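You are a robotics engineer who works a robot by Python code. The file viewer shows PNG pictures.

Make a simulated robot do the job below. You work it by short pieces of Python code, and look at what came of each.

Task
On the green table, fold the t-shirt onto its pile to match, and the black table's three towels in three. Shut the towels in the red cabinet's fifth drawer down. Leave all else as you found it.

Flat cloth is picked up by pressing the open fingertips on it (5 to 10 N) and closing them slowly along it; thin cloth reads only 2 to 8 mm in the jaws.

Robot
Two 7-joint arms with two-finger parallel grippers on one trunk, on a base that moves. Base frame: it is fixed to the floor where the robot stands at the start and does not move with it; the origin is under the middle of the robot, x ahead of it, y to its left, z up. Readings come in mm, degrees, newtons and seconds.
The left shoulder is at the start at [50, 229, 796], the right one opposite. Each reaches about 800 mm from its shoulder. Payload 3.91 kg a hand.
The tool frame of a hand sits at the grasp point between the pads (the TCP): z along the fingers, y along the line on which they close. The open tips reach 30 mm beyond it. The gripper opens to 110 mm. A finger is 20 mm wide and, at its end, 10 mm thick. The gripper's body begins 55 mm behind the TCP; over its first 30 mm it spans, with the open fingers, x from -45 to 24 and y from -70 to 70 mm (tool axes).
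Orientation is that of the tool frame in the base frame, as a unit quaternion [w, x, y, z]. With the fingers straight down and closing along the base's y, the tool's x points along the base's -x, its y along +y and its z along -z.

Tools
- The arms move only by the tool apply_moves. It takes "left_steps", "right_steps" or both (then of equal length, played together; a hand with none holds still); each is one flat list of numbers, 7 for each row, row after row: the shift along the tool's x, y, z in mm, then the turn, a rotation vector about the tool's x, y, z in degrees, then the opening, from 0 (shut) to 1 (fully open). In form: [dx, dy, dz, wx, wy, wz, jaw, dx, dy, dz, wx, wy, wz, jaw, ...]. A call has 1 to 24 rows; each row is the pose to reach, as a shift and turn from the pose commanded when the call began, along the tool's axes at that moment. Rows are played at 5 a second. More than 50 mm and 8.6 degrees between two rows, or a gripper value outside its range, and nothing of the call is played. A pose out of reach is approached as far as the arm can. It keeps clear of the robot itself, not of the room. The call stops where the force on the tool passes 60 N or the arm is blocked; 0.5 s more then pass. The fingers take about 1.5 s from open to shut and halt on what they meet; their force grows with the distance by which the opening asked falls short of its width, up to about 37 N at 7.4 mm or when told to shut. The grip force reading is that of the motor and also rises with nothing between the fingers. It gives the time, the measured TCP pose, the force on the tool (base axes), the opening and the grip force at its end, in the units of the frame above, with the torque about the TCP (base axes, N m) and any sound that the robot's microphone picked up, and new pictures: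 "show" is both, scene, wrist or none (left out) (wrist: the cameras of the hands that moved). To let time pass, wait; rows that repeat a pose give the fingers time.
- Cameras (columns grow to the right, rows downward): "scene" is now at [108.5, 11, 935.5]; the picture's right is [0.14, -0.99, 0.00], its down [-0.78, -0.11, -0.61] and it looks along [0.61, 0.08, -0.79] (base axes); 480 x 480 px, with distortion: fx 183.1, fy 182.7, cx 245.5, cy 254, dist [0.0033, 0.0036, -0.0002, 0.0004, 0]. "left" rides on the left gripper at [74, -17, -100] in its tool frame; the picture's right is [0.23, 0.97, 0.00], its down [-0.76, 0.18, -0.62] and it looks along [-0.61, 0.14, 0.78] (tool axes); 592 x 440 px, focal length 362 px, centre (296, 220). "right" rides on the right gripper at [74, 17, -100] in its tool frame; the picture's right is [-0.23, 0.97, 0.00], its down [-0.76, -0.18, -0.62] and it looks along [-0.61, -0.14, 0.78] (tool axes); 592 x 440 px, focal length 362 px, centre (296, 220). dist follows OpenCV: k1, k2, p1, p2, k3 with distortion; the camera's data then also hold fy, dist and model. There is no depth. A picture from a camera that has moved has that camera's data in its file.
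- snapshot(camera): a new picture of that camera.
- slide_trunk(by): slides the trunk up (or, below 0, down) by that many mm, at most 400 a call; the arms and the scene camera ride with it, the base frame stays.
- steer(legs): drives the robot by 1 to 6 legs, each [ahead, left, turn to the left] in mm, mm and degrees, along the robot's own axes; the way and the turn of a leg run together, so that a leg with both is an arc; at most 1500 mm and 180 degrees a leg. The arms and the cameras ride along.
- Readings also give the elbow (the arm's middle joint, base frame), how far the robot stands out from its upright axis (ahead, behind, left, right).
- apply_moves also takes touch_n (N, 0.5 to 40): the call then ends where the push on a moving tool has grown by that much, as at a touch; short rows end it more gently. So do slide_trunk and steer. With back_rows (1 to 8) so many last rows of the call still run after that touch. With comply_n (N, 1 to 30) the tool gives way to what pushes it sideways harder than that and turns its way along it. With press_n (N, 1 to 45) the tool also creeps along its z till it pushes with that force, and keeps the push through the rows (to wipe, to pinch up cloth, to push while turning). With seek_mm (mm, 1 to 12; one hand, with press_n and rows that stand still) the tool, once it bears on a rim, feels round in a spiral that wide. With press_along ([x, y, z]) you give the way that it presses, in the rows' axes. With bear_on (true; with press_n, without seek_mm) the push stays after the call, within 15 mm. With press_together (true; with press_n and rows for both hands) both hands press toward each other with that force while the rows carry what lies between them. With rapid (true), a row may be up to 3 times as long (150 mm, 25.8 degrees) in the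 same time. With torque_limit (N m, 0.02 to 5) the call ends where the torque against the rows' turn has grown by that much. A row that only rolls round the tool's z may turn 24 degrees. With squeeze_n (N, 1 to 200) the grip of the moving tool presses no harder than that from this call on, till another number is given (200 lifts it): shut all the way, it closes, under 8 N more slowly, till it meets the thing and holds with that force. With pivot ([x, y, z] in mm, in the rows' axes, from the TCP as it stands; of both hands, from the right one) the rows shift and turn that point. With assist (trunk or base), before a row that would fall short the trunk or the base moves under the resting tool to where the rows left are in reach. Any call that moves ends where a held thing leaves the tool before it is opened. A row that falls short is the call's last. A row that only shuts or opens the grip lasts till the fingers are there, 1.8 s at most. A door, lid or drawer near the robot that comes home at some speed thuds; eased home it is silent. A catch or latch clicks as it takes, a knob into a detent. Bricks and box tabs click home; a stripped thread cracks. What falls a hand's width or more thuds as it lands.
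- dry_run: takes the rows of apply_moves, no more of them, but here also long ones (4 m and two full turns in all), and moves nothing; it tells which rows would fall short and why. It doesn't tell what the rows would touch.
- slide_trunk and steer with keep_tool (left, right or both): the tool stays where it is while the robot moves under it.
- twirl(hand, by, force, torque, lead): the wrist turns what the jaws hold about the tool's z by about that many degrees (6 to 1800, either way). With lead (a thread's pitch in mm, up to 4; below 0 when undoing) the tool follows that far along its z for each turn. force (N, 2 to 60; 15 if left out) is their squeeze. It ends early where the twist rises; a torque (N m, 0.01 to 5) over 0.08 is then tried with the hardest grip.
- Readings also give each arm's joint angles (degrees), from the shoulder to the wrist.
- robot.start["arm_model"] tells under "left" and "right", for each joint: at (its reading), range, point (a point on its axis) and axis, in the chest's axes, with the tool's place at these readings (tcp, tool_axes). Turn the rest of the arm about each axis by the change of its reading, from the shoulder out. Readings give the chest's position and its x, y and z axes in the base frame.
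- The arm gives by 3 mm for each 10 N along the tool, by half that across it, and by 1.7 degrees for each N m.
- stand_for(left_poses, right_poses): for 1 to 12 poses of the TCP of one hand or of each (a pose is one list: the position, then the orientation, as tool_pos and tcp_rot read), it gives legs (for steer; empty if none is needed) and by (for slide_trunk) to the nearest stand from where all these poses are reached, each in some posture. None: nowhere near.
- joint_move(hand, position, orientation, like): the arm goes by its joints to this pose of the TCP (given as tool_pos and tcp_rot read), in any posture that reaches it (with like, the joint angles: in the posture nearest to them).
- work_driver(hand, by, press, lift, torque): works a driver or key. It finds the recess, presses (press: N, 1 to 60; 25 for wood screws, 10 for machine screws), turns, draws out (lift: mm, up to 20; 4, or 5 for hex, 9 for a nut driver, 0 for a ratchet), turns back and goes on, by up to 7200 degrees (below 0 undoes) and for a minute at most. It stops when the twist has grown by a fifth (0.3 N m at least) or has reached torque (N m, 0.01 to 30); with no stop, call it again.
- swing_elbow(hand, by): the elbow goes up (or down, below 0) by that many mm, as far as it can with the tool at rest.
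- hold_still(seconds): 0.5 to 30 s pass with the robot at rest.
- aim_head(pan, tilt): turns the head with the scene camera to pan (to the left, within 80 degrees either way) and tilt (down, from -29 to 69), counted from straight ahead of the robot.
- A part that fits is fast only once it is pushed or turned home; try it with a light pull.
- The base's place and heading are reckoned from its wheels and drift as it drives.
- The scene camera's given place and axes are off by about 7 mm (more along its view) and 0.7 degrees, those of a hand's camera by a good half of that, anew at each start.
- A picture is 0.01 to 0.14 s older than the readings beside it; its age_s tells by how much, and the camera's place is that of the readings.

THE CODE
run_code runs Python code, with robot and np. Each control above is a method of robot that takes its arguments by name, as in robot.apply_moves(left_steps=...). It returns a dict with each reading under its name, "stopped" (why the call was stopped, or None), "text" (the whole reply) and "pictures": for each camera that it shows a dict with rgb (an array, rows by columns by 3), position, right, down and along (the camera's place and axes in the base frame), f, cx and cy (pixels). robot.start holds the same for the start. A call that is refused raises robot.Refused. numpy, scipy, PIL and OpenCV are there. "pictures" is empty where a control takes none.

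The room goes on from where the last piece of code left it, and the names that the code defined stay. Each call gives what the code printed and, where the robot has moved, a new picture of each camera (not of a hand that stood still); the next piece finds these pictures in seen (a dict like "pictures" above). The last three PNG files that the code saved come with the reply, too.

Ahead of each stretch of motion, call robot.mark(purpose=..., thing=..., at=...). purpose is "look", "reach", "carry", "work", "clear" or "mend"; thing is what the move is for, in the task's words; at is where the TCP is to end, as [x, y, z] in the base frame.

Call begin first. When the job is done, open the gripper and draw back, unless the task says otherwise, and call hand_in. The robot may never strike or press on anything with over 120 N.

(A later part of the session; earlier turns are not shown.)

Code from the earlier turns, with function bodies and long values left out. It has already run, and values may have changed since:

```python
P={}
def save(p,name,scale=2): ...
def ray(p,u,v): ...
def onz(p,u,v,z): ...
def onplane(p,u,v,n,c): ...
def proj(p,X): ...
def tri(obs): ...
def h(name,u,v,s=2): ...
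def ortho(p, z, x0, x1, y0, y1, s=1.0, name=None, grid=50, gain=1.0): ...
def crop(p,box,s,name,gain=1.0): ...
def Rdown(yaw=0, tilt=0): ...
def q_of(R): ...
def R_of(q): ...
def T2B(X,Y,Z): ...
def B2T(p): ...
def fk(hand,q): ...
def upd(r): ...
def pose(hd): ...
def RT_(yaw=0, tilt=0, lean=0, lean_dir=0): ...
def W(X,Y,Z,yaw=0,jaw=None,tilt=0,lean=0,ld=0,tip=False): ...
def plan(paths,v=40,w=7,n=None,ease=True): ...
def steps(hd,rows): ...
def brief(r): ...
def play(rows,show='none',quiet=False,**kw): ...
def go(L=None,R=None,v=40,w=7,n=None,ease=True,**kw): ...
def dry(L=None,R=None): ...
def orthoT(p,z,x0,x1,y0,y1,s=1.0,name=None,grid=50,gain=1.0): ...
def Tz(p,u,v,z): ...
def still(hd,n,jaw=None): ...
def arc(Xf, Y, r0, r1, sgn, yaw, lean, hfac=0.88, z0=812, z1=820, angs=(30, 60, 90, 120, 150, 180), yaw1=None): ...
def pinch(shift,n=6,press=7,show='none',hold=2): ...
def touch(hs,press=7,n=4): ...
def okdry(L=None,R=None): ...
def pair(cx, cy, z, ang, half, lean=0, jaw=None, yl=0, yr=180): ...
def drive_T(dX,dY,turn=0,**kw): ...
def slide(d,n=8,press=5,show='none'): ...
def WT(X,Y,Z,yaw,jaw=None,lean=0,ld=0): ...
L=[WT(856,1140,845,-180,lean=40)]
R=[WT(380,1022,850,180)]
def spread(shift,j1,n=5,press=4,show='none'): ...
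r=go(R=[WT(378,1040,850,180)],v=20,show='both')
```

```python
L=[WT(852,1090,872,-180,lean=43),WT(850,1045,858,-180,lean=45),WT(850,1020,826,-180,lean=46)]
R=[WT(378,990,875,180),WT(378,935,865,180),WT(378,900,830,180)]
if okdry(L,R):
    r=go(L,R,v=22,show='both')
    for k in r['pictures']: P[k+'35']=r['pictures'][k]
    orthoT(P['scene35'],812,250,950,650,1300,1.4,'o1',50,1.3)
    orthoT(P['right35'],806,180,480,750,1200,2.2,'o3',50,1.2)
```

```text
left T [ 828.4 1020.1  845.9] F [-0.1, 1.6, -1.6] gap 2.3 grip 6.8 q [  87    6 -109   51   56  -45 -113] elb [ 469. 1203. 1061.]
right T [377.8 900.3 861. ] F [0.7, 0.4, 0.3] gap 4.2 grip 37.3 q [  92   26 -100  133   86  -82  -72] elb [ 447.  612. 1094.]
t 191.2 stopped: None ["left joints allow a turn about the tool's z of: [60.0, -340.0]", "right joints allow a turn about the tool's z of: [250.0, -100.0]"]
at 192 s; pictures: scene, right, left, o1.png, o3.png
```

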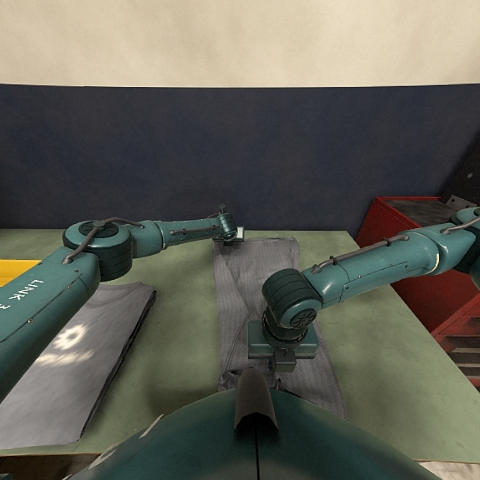

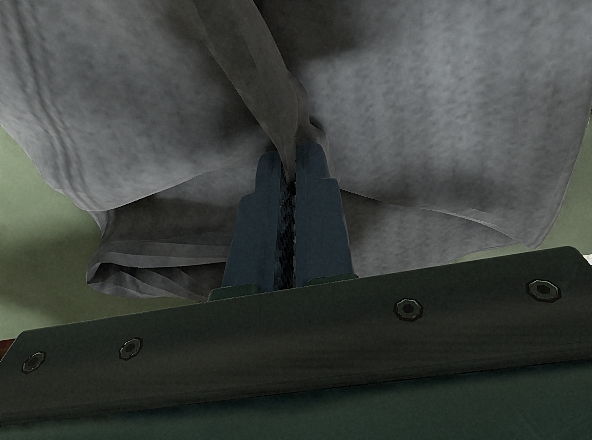

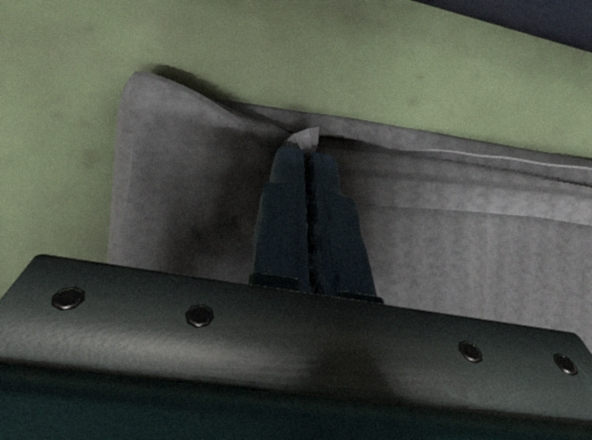

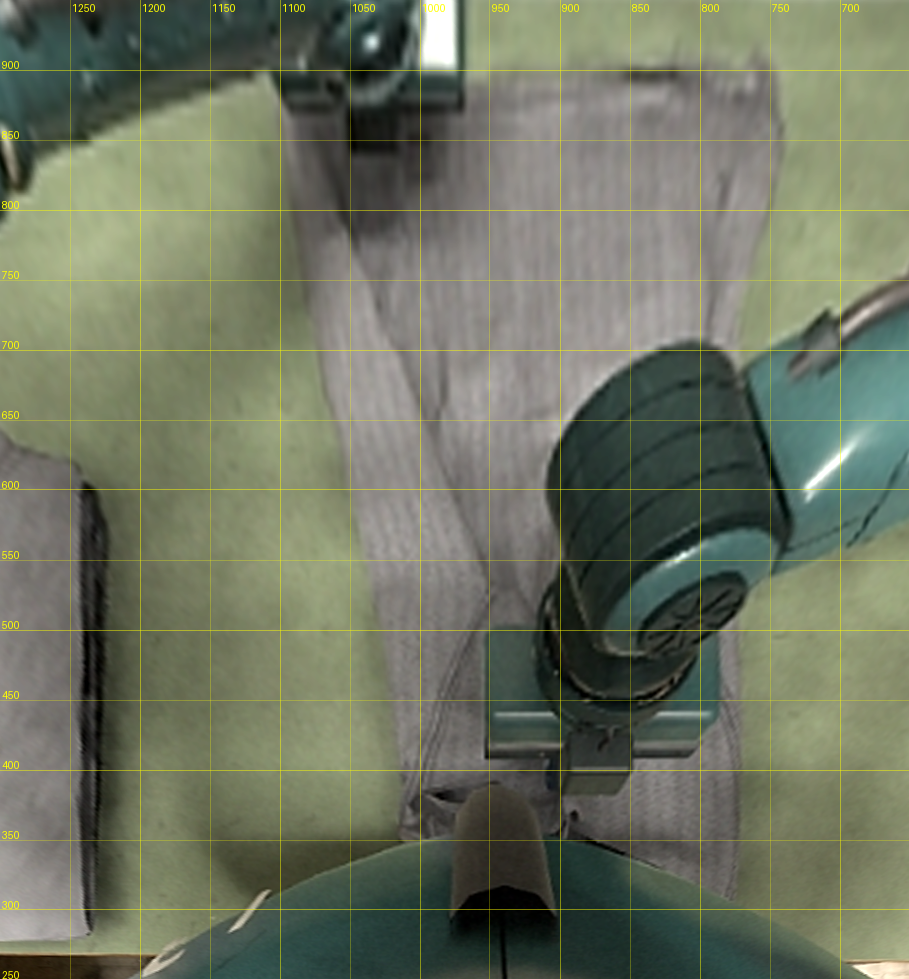

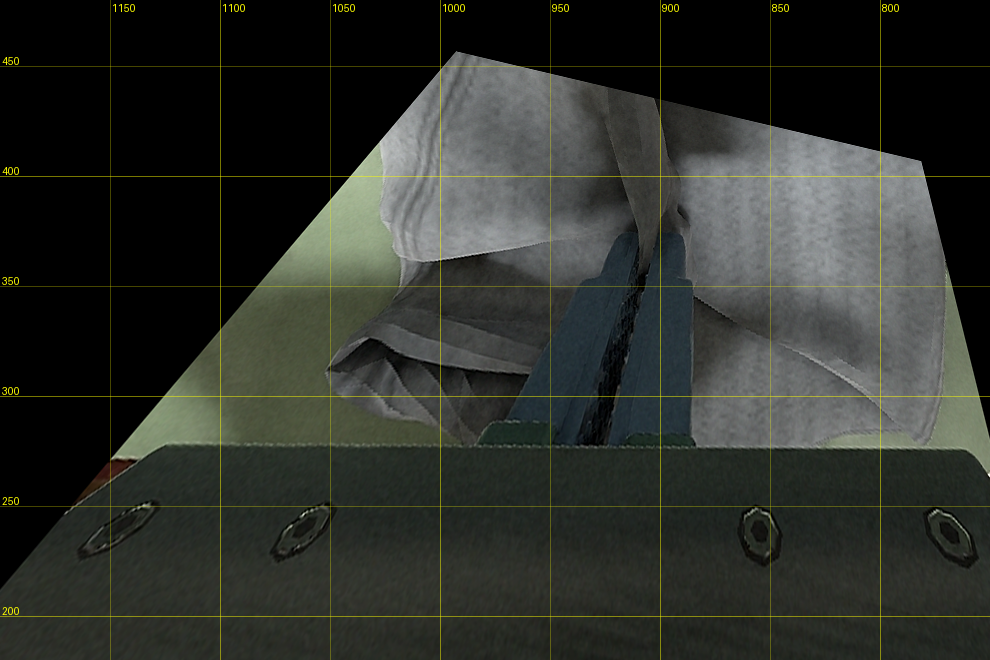

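```python
R=[WT(378,950,838,180),WT(378,1040,830,180),WT(378,1066,815,180)]
r=go(R=R,v=22,show='both')
for k in r['pictures']: P[k+'36']=r['pictures'][k]
orthoT(P['scene36'],812,250,950,650,1300,1.4,'o1',50,1.3)
orthoT(P['right36'],806,180,480,850,1250,2.2,'o3',50,1.2)
```

```text
left T [ 828.4 1020.2  846.2] F [0.0, 1.5, -1.6] gap 2.3 grip 6.2 q [  87    6 -109   51   56  -45 -113] elb [ 468. 1204. 1061.]
right T [ 378.5 1065.3  845.7] F [0.2, -0.7, 1.4] gap 4.2 grip 37.1 q [ 88  -6 -98 105  86 -83 -69] elb [ 466.  781. 1073.]
t 193.9 stopped: None ["right joints allow a turn about the tool's z of: [240.0, -100.0]"]
at 194 s; pictures: scene, right, o1.png, o3.png
```

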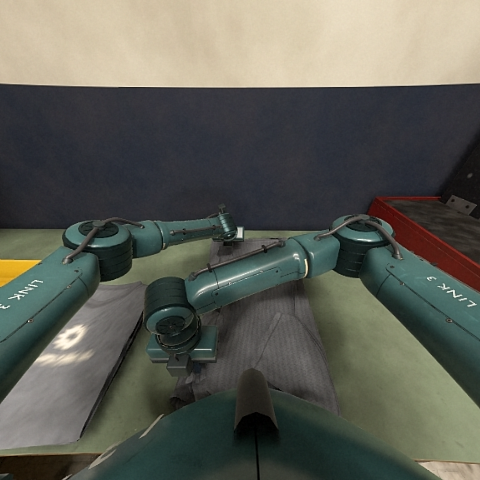

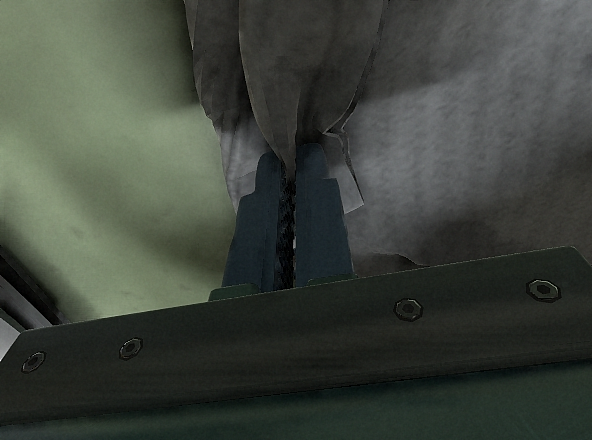

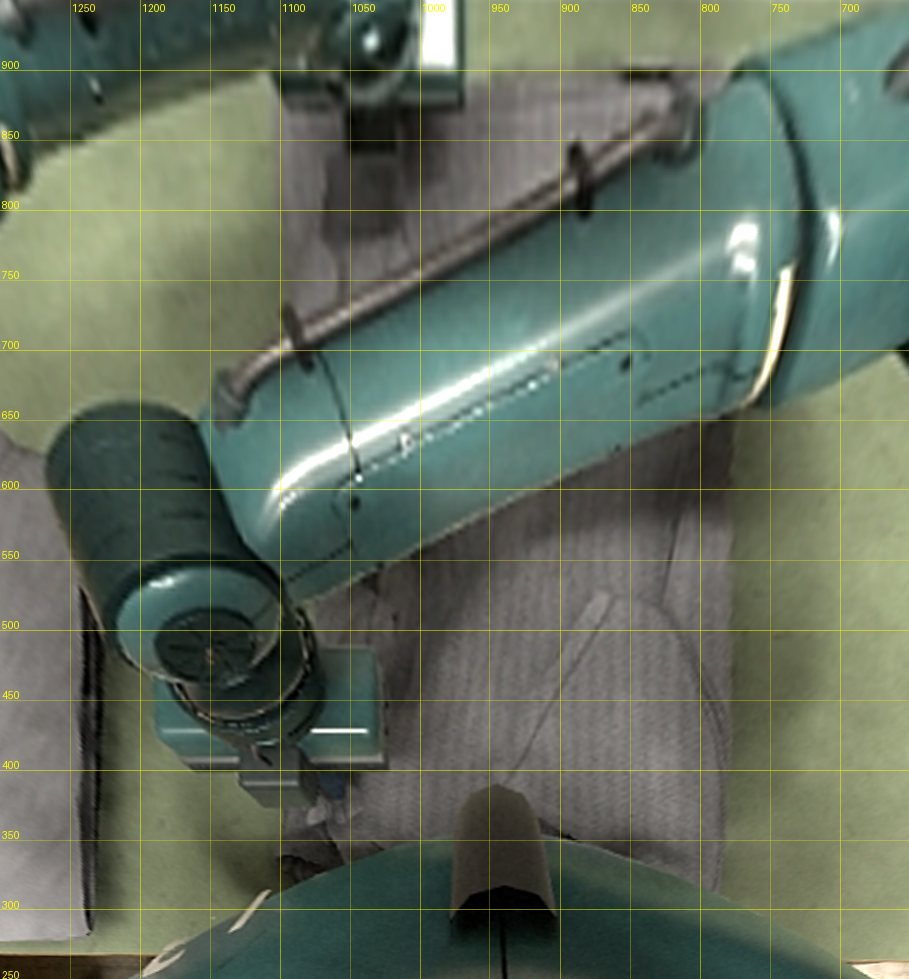

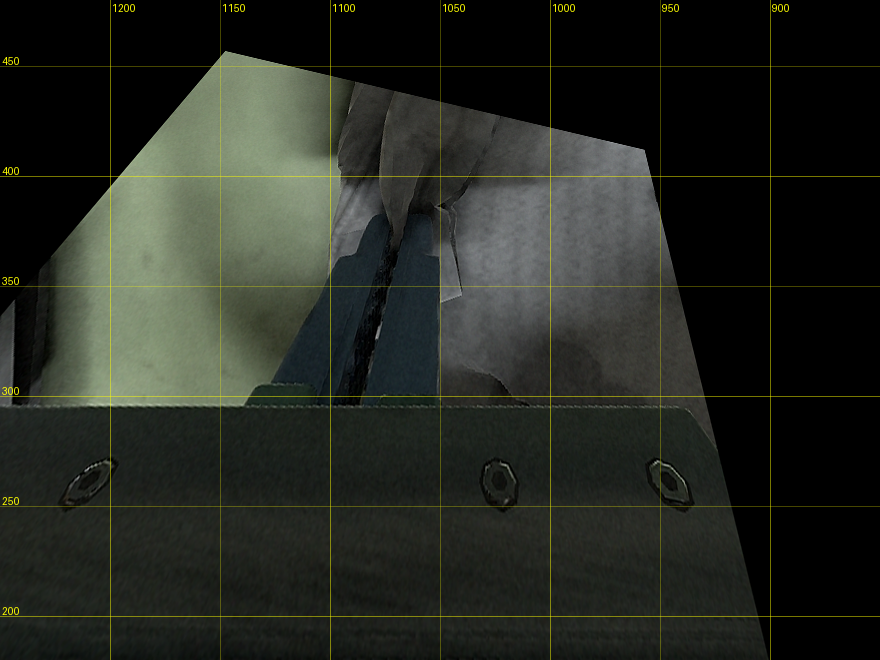

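```python
R=[WT(378,1066,815,180,0.3),WT(380,1066,850,180,0.33),WT(440,1060,950,180,0.33)]
r=go(R=R,v=25,show='both')
for k in r['pictures']: P[k+'37']=r['pictures'][k]
orthoT(P['scene37'],812,250,950,650,1300,1.4,'o1',50,1.3)
orthoT(P['right37'],810,200,550,800,1250,2.2,'o3',50,1.3)
```

```text
left T [ 828.3 1020.3  846.2] F [0.1, 1.6, -1.5] gap 2.3 grip 6.5 q [  87    6 -109   51   56  -45 -113] elb [ 468. 1204. 1061.]
right T [ 439.6 1060.2  979.6] F [0.5, 0.2, 0.1] gap 36.1 grip 0.0 q [100  -2 -84  95 100 -95 -81] elb [ 463.  762. 1140.]
t 202.0 stopped: None ["right joints allow a turn about the tool's z of: [240.0, -60.0]"]
at 202 s; pictures: scene, right, o1.png, o3.png
```

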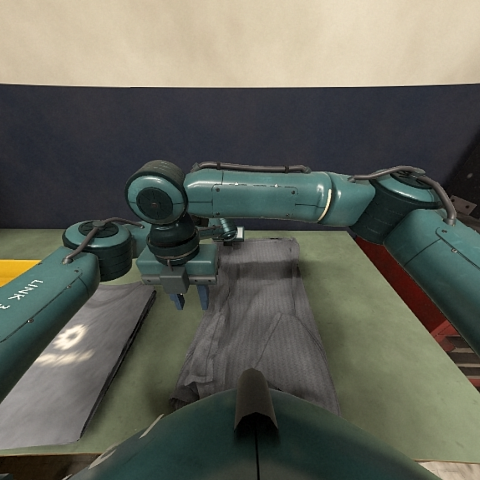

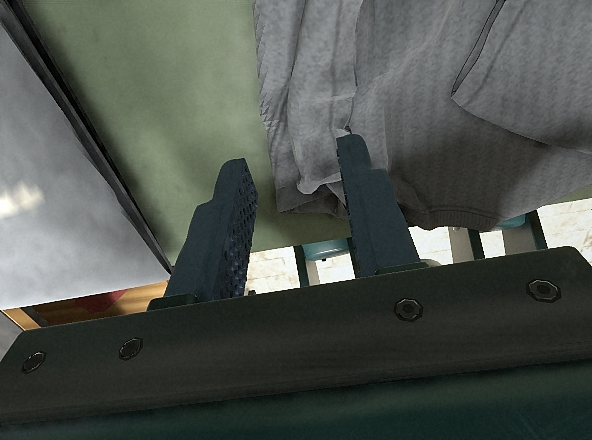

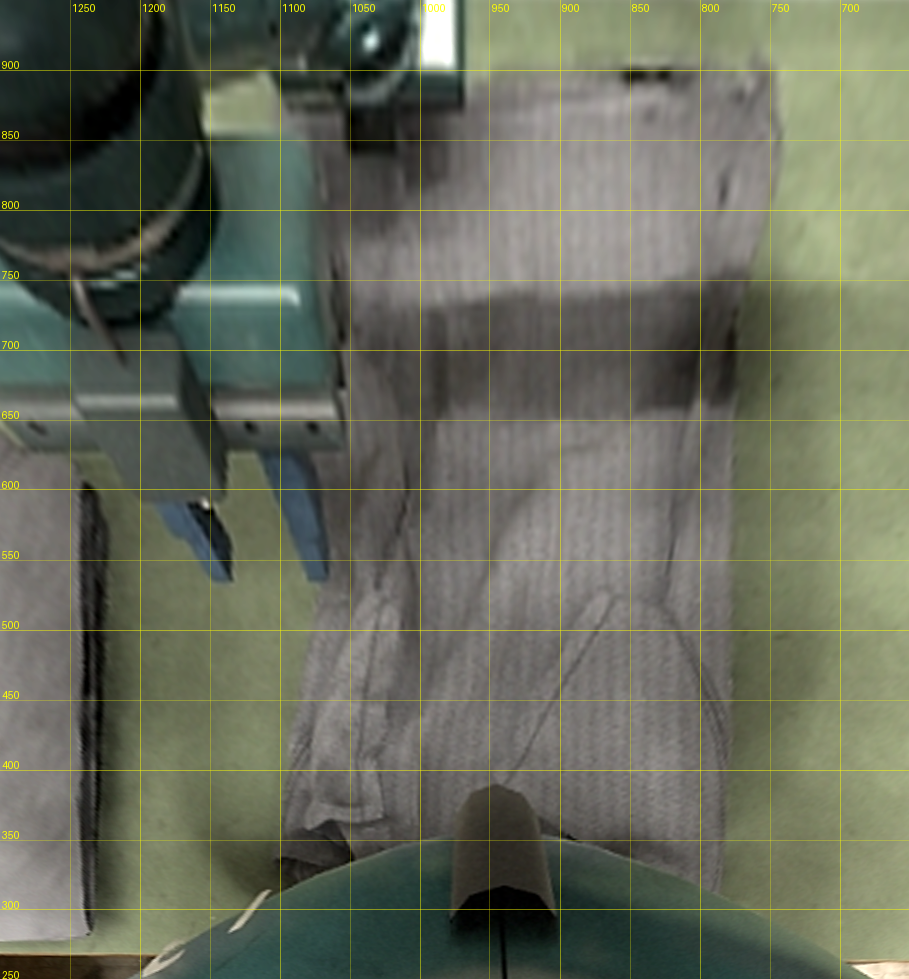

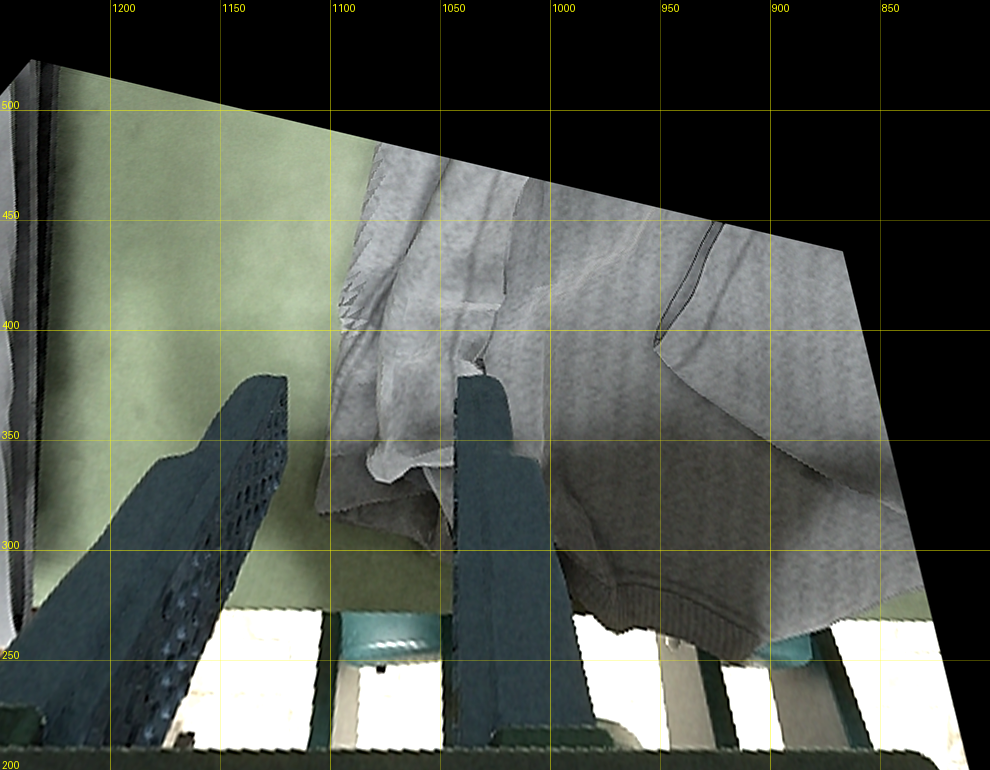

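```python
R=[WT(395,1085,880,125),WT(372,1090,835,90,0.33),WT(372,1090,812,90)]
if okdry(R=R):
    r=go(R=R,v=30,show='wrist')
    P['right38']=r['pictures']['right']
    r=touch(['right'],press=5)
```

```text
left T [ 828.4 1020.2  846.2] F [0.1, 1.5, -1.6] gap 2.3 grip 6.2 q [  87    6 -109   51   56  -45 -113] elb [ 468. 1204. 1061.]
right T [ 371.6 1090.2  841.4] F [0.4, 0.0, 0.3] gap 36.1 grip 0.1 q [  92  -11 -101  100   90  -78   21] elb [ 461.  808. 1091.]
t 205.7 stopped: None ["right joints allow a turn about the tool's z of: [150.0, -190.0]"]
left T [ 828.4 1020.4  846.2] F [-0.2, 1.5, -1.7] gap 2.3 grip 6.1 q [  87    6 -109   51   56  -45 -113] elb [ 468. 1204. 1061.]
right T [ 371.8 1089.8  835.6] F [0.3, -0.1, 0.9] gap 36.1 grip 0.1 q [  91  -11 -102  100   89  -78   21] elb [ 459.  809. 1088.]
t 206.8 stopped: None ["right joints allow a turn about the tool's z of: [150.0, -190.0]"]
at 207 s; pictures: scene, right
```

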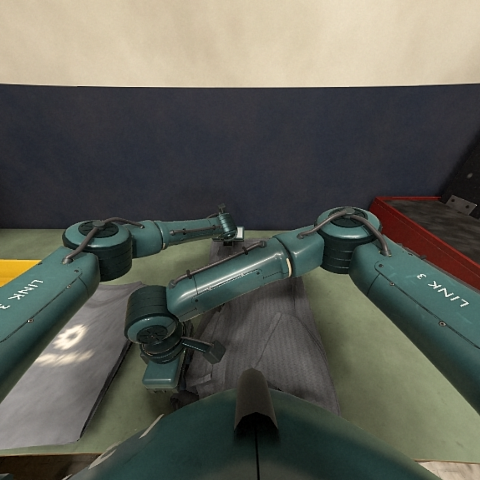

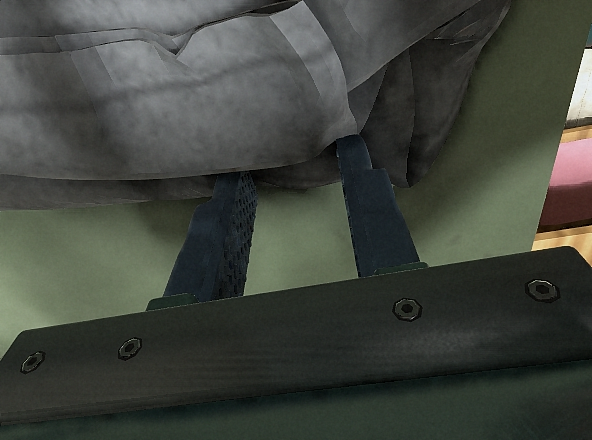

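```python
r=touch(['right'],press=6,n=4)
r=slide({'right':(-5,90)},n=9,press=6,show='both')
for k in r['pictures']: P[k+'39']=r['pictures'][k]
crop(P['scene39'],(60,200,370,440),3.5,'c1',1.3)
```

```text
left T [ 828.3 1020.3  846.3] F [0.0, 1.5, -1.6] gap 2.3 grip 6.3 q [  87    6 -109   51   56  -45 -113] elb [ 468. 1204. 1061.]
right T [ 371.5 1089.9  832.8] F [0.6, -0.4, 5.8] gap 36.1 grip 0.0 q [  91  -11 -102  100   89  -78   21] elb [ 459.  809. 1086.]
t 208.0 stopped: None ["right joints allow a turn about the tool's z of: [150.0, -190.0]"]
left T [ 828.3 1020.3  846.4] F [0.1, 1.7, -1.9] gap 2.3 grip 6.5 q [  87    6 -109   51   56  -45 -113] elb [ 468. 1204. 1061.]
right T [ 370.  1136.   831.5] F [0.4, -2.0, 5.7] gap 36.1 grip 0.1 q [  89  -20 -101   89   90  -79   18] elb [ 445.  851. 1078.]
t 209.4 stopped: None ["right hand out of reach, approached as far as the arm can: row 5 (row 5: the arm would meet the robot's body; short by 6.0 mm and 0.0 degrees)", "right joints allow a turn about the tool's z of: [150.0, -190.0]"]
at 210 s; pictures: scene, right, c1.png
```

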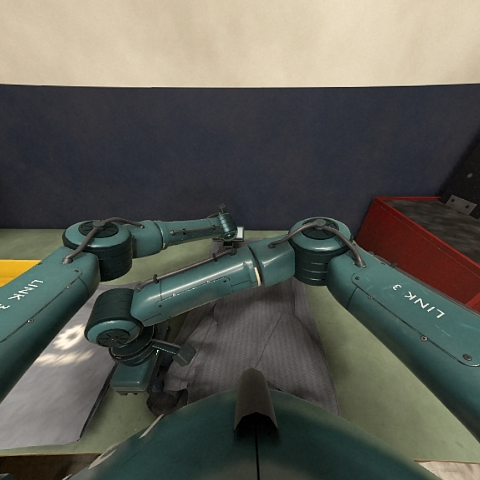

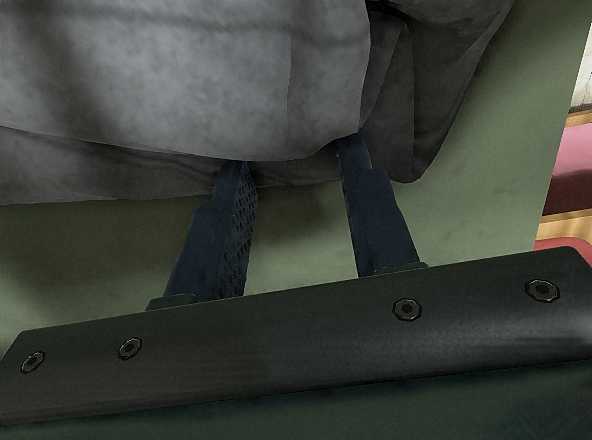

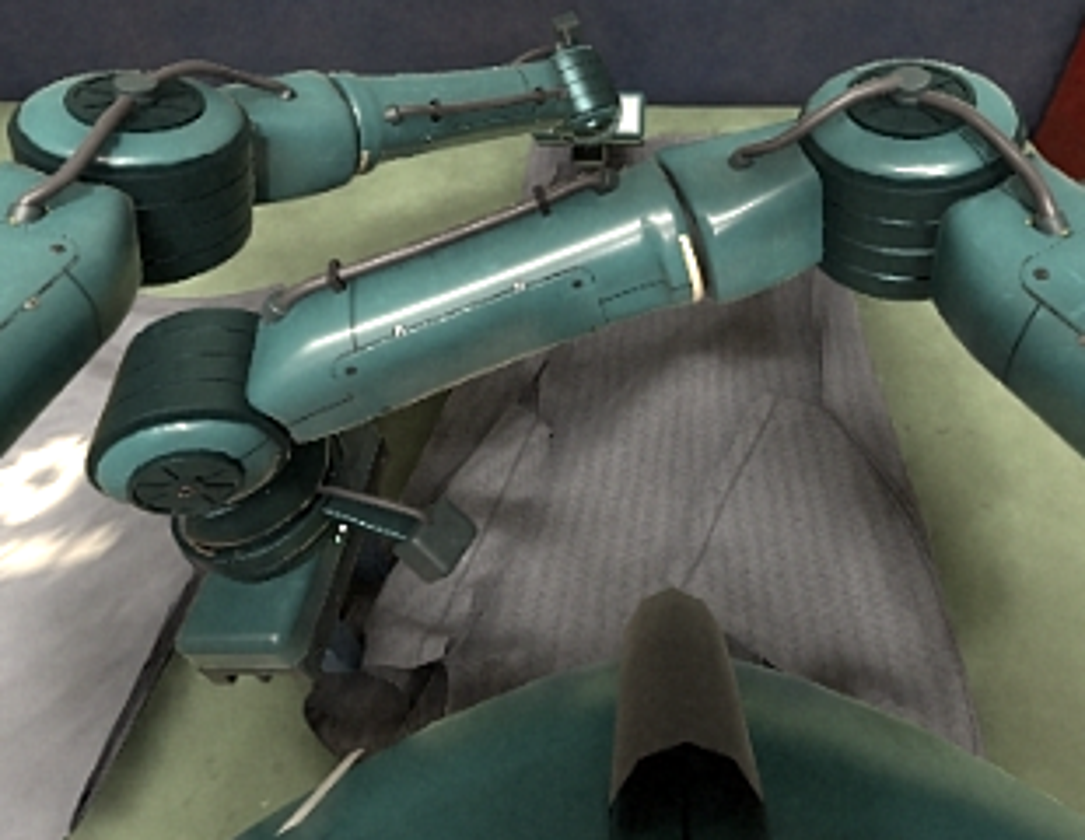

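```python
p,R0=pose('right'); tip=B2T(p+30*R0[:,2])
path=[WT(368,tip[1]+25,tip[2]+1.5,90,lean=10,ld=90),WT(366,1184,tip[2]+3,90,lean=18,ld=90)]
if okdry(R=path):
    r=play(plan({'right':path},v=10,w=4),press_n=6)
    R=[WT(366,1184,850,90,0.5,lean=15,ld=90),WT(395,1130,885,179,0.62)]
    if okdry(R=R):
        r=go(R=R,v=25,show='both')
        for k in r['pictures']: P[k+'40']=r['pictures'][k]
        crop(P['scene40'],(60,200,370,440),3.5,'c1',1.3)
        orthoT(P['right40'],810,200,550,900,1280,2.4,'o3',50,1.3)
```

```text
left T [ 828.4 1020.4  846.3] F [-0.1, 1.4, -1.6] gap 2.3 grip 6.7 q [  87    6 -109   51   56  -46 -113] elb [ 468. 1204. 1061.]
right T [ 365.2 1174.8  833.4] F [1.1, -0.3, 1.2] gap 36.1 grip 0.1 q [  85  -15 -100   94   78  -65   23] elb [ 452.  830. 1058.]
t 211.5 stopped: None ["right joints allow a turn about the tool's z of: [170.0, -190.0]"]
right hand would fall short: row 1, 2 (row 1: the arm would meet the other arm; short by 16.0 mm and 1.0 degrees; the last pose is in reach with the trunk moved by 100.0 mm; with assist the robot looks for a place from which the rows are in reach)
at 212 s; pictures: scene, right
```

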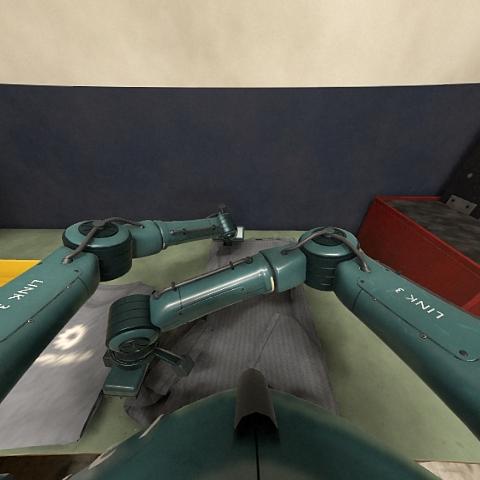

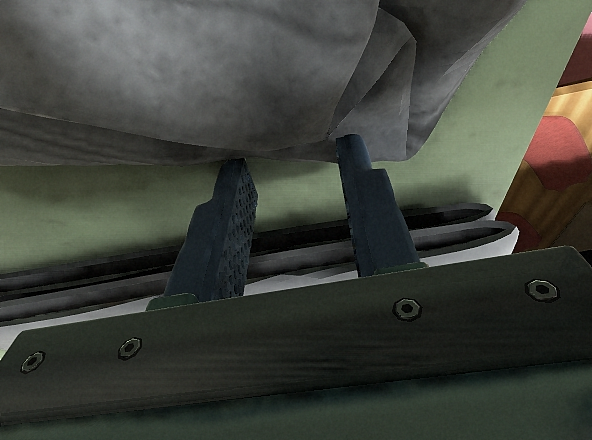

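```python
L=[WT(851,1075,865,-180,lean=43)]
r=go(L=L,v=30,quiet=True)
L=[WT(852,1100,872,-180,lean=42),WT(852,1120,868,-180,lean=41)]
R=[WT(364,1175,845,95,0.5,lean=17,ld=90),WT(385,1120,875,179,0.62,lean=0)]
if okdry(L,R):
    r=go(L,R,v=25,show='both')
    for k in r['pictures']: P[k+'40']=r['pictures'][k]
    crop(P['scene40'],(60,200,370,440),3.5,'c1',1.3)
    orthoT(P['right40'],812,200,550,900,1280,2.4,'o3',50,1.3)
```

```text
left T [ 832.6 1119.6  890.4] F [0.0, 1.4, -1.4] gap 2.3 grip 6.5 q [  92   20 -106   57   69  -47 -129] elb [ 456. 1275. 1091.]
right T [ 384.6 1121.   904.8] F [0.2, 0.1, 0.3] gap 68.0 grip 0.0 q [ 96 -15 -92  92  96 -86 -72] elb [ 452.  829. 1114.]
t 216.6 stopped: None ["left joints allow a turn about the tool's z of: [40.0, -320.0]", "right joints allow a turn about the tool's z of: [250.0, -100.0]"]
at 217 s; pictures: scene, right, left, c1.png, o3.png
```

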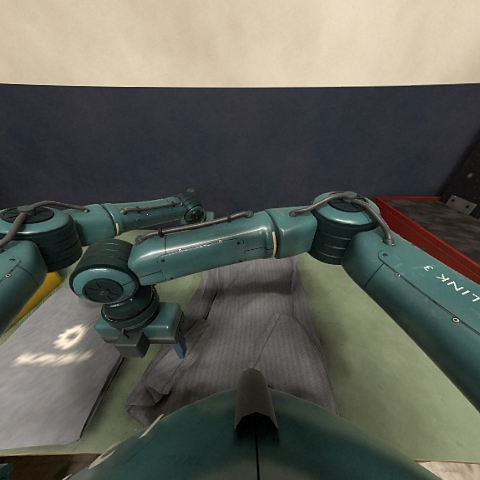

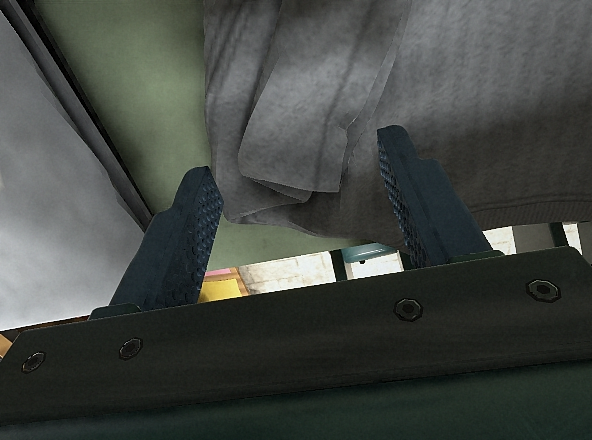

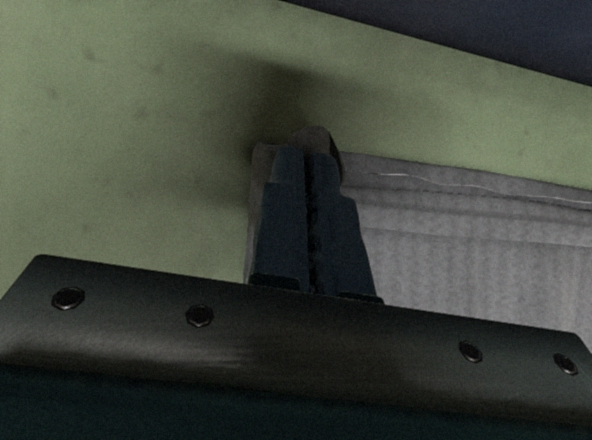

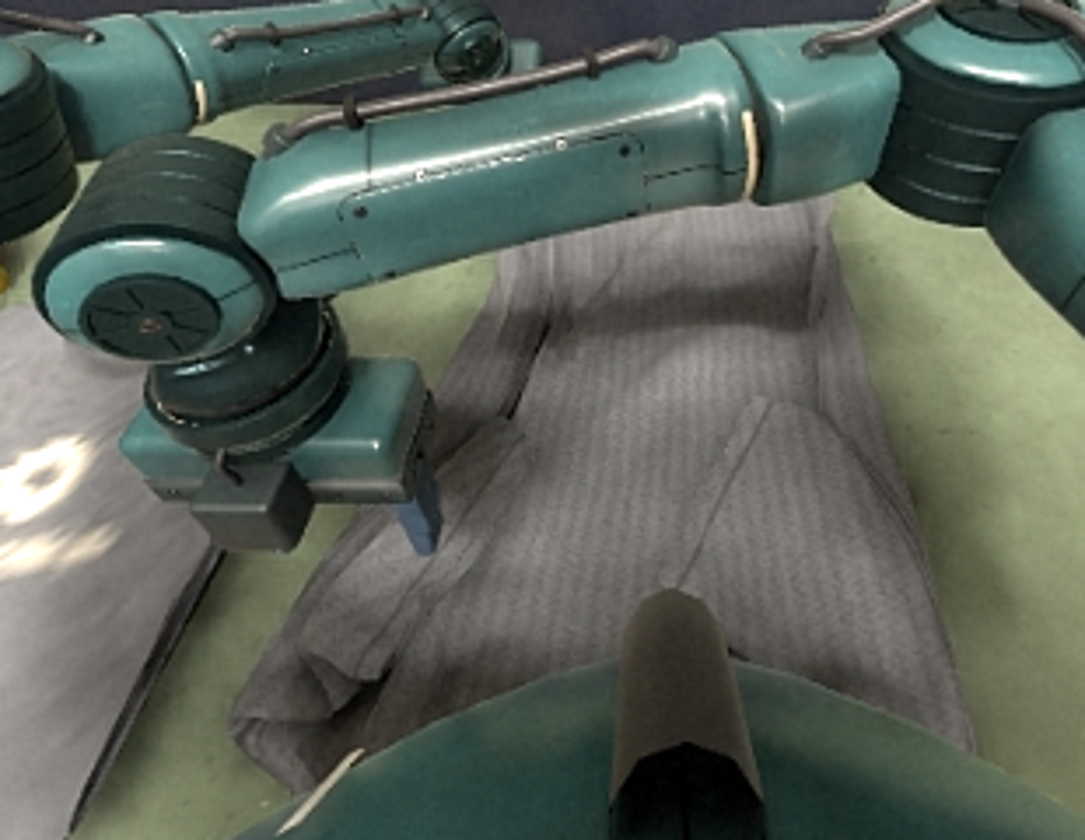

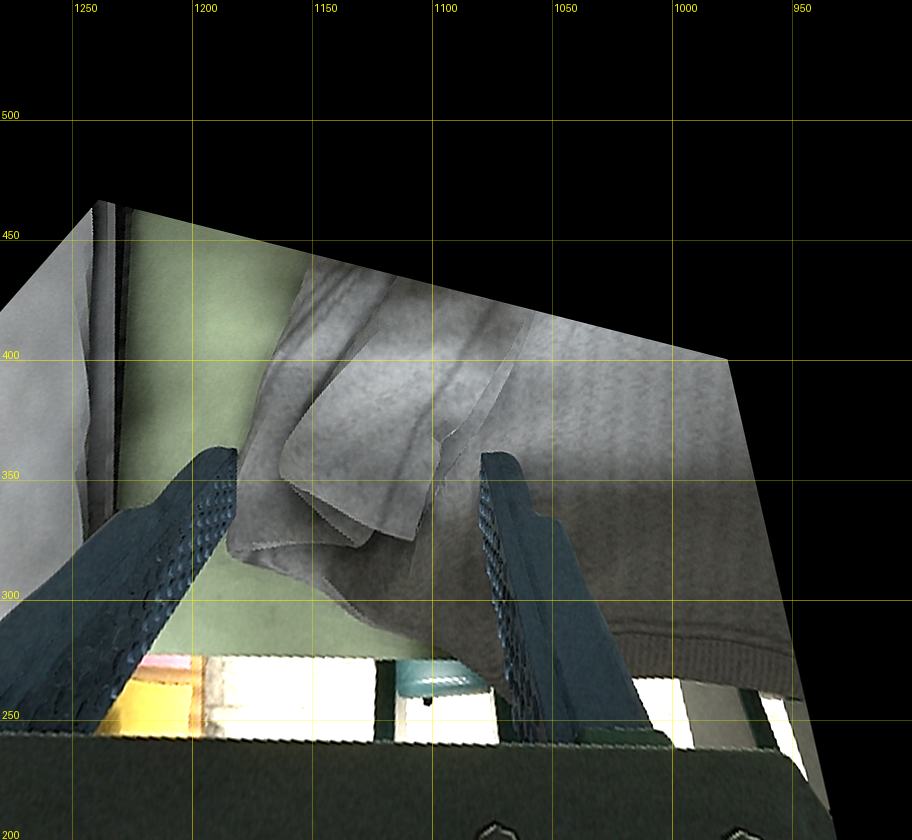

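```python
R=[WT(373,1123,840,160,0.63),WT(372,1123,810,152,0.63)]
if okdry(R=R):
    r=go(R=R,v=25)
    p,R0=pose('right')
    r=play({'right':[(p,R0,j) for j in(0.52,0.4,0.28,0.14,0,0,0)]},show='wrist'); P['right41']=r['pictures']['right']; save(P['right41'],'c2',1)
    r=go(R=[WT(374,1118,900,165)],v=25,show='both')
    for k in r['pictures']: P[k+'42']=r['pictures'][k]
    crop(P['scene42'],(60,200,370,440),3.5,'c1',1.3)
```

```text
left T [ 832.7 1119.6  890.3] F [0.1, 1.4, -1.6] gap 2.3 grip 6.0 q [  92   20 -106   57   69  -47 -129] elb [ 456. 1275. 1091.]
right T [ 372.4 1123.1  839.4] F [0.2, 0.1, 0.3] gap 68.0 grip 0.1 q [  90  -17 -100   92   90  -80  -42] elb [ 451.  837. 1082.]
t 218.2 stopped: None ["right joints allow a turn about the tool's z of: [210.0, -120.0]"]
left T [ 832.7 1119.6  890.4] F [0.0, 1.5, -1.3] gap 2.3 grip 6.4 q [  92   20 -106   57   69  -47 -129] elb [ 456. 1275. 1091.]
right T [ 372.2 1122.8  840.6] F [0.2, -0.9, 1.7] gap 7.2 grip 11.8 q [  90  -17 -100   92   90  -80  -43] elb [ 451.  837. 1082.]
t 226.6 stopped: None ["right joints allow a turn about the tool's z of: [210.0, -120.0]"]
left T [ 832.7 1119.6  890.2] F [0.0, 1.7, -1.6] gap 2.3 grip 6.5 q [  92   20 -106   57   68  -47 -129] elb [ 456. 1275. 1091.]
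right T [ 374.3 1117.8  929.2] F [0.5, -0.1, 0.0] gap 6.8 grip 10.8 q [ 98 -15 -89  94  97 -88 -56] elb [ 452.  826. 1126.]
t 228.2 stopped: None ["right joints allow a turn about the tool's z of: [240.0, -110.0]"]
at 228 s; pictures: scene, right, c2.png, c1.png
```

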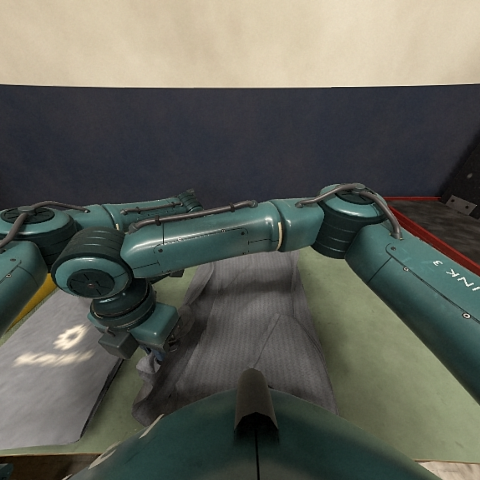

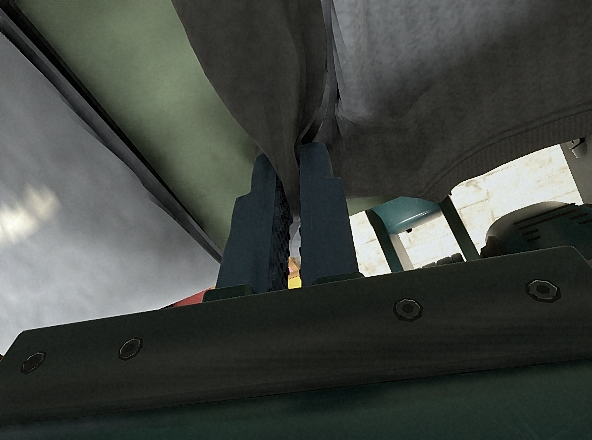

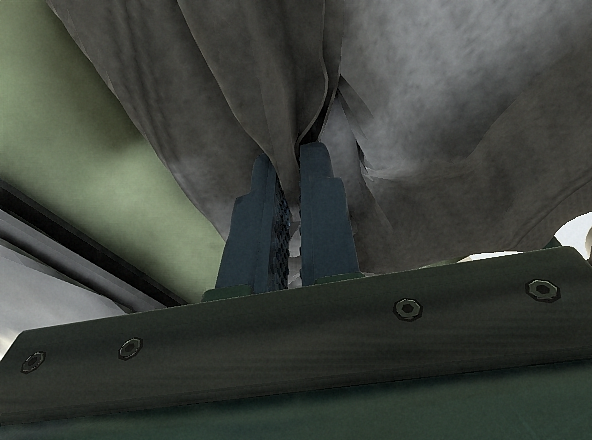

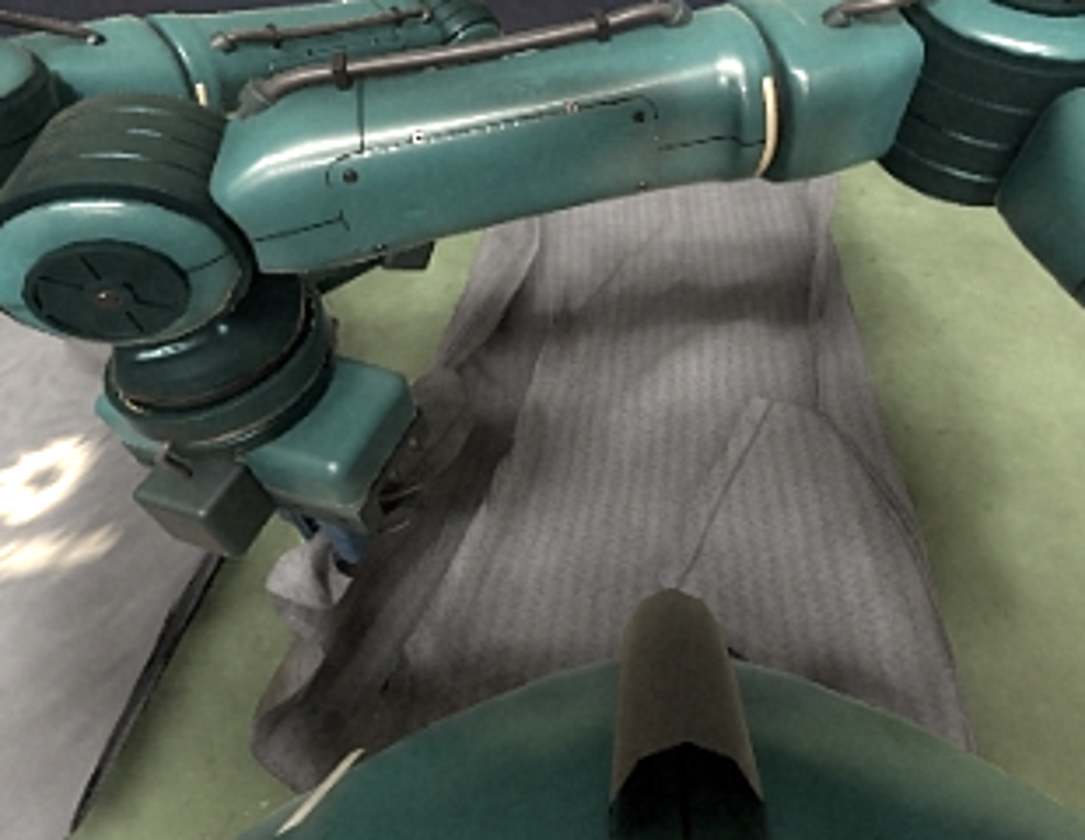

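```python
L=[WT(852,1140,866,-180,lean=40)]
R=[WT(374,1185,915,178,lean=22,ld=90)]
if okdry(L,R):
    r=go(L,R,v=20,show='both')
    for k in r['pictures']: P[k+'43']=r['pictures'][k]
    crop(P['scene43'],(60,200,370,440),3.5,'c1',1.4)
```

```text
left T [ 833.2 1139.3  889.4] F [0.0, 1.2, -1.0] gap 2.3 grip 6.3 q [  92   22 -105   56   71  -48 -134] elb [ 453. 1284. 1089.]
right T [ 373.9 1173.6  942.7] F [1.2, -0.3, 0.0] gap 6.8 grip 9.9 q [ 94 -12 -87  98  86 -72 -67] elb [ 457.  814. 1107.]
t 230.6 stopped: None ["left joints allow a turn about the tool's z of: [40.0, -270.0]", "right joints allow a turn about the tool's z of: [190.0, -80.0]"]
at 231 s; pictures: scene, right, left, c1.png
```

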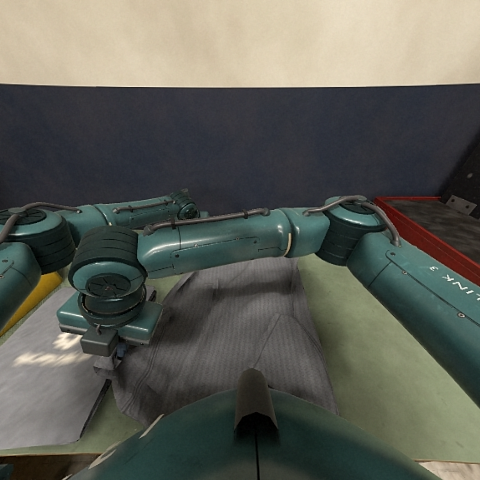

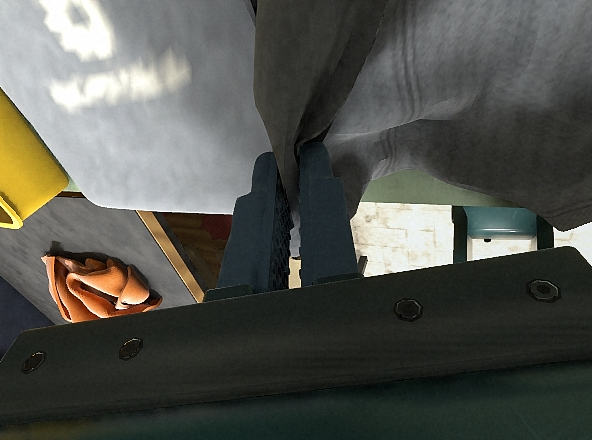

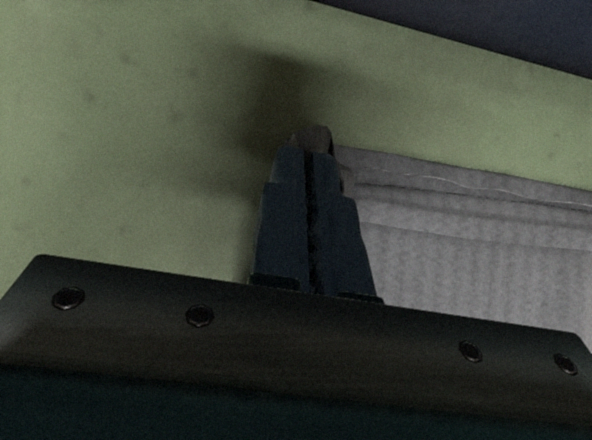

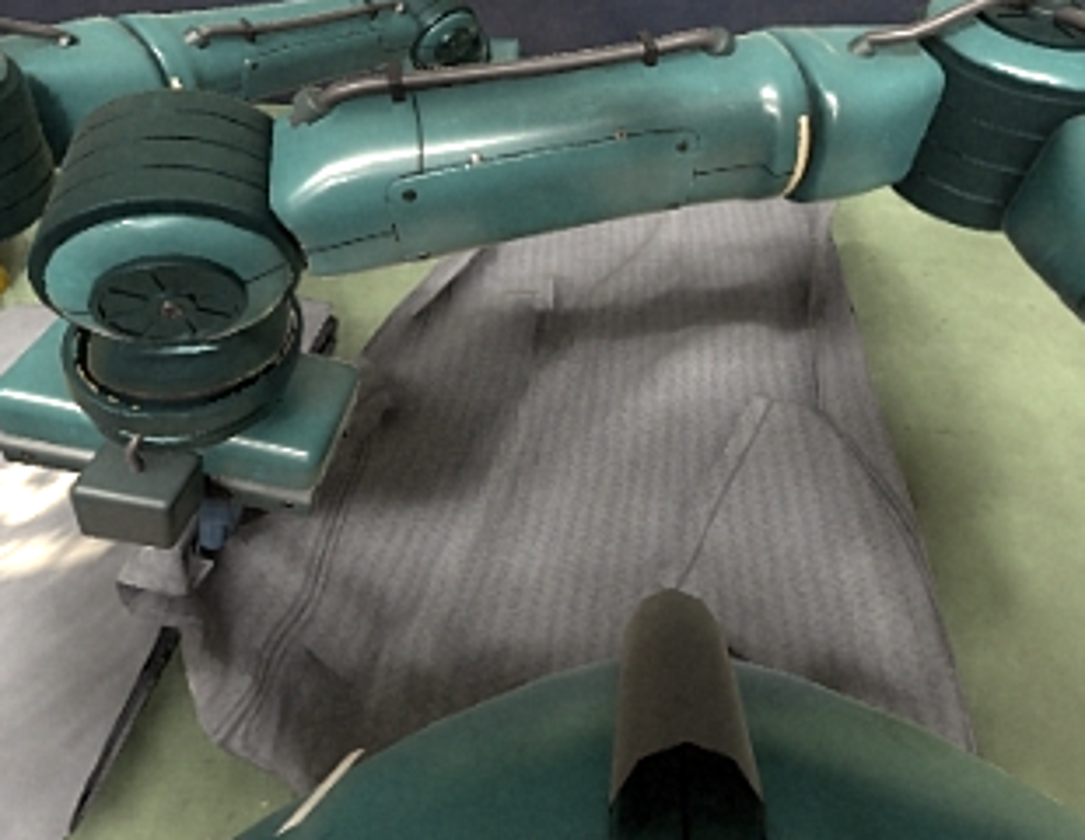

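```python
L=[WT(851,1095,876,-180,lean=42),WT(850,1045,862,-180,lean=45),WT(849,1005,826,-180,lean=47)]
R=[WT(376,1108,925,180,lean=22,ld=90),WT(378,1025,895,180,lean=28,ld=90),WT(380,972,828,180,lean=35,ld=90)]
if okdry(L,R):
    r=go(L,R,v=22,show='both')
    for k in r['pictures']: P[k+'44']=r['pictures'][k]
    orthoT(P['scene44'],812,250,950,650,1300,1.4,'o1',50,1.3)
    orthoT(P['right44'],808,180,480,850,1250,2.2,'o3',50,1.3)
```

```text
left T [ 826.7 1005.4  846.5] F [0.1, 1.4, -2.0] gap 2.3 grip 6.8 q [  86    5 -109   50   54  -46 -111] elb [ 468. 1194. 1060.]
right T [379.2 954.2 851.9] F [0.8, 0.0, 0.3] gap 6.8 grip 10.2 q [ 75  40 -95 137  67 -54 -80] elb [ 402.  545. 1021.]
t 234.5 stopped: None ["left joints allow a turn about the tool's z of: [70.0, -330.0]", "right joints allow a turn about the tool's z of: [290.0, -210.0]"]
at 235 s; pictures: scene, right, left, o1.png, o3.png
```

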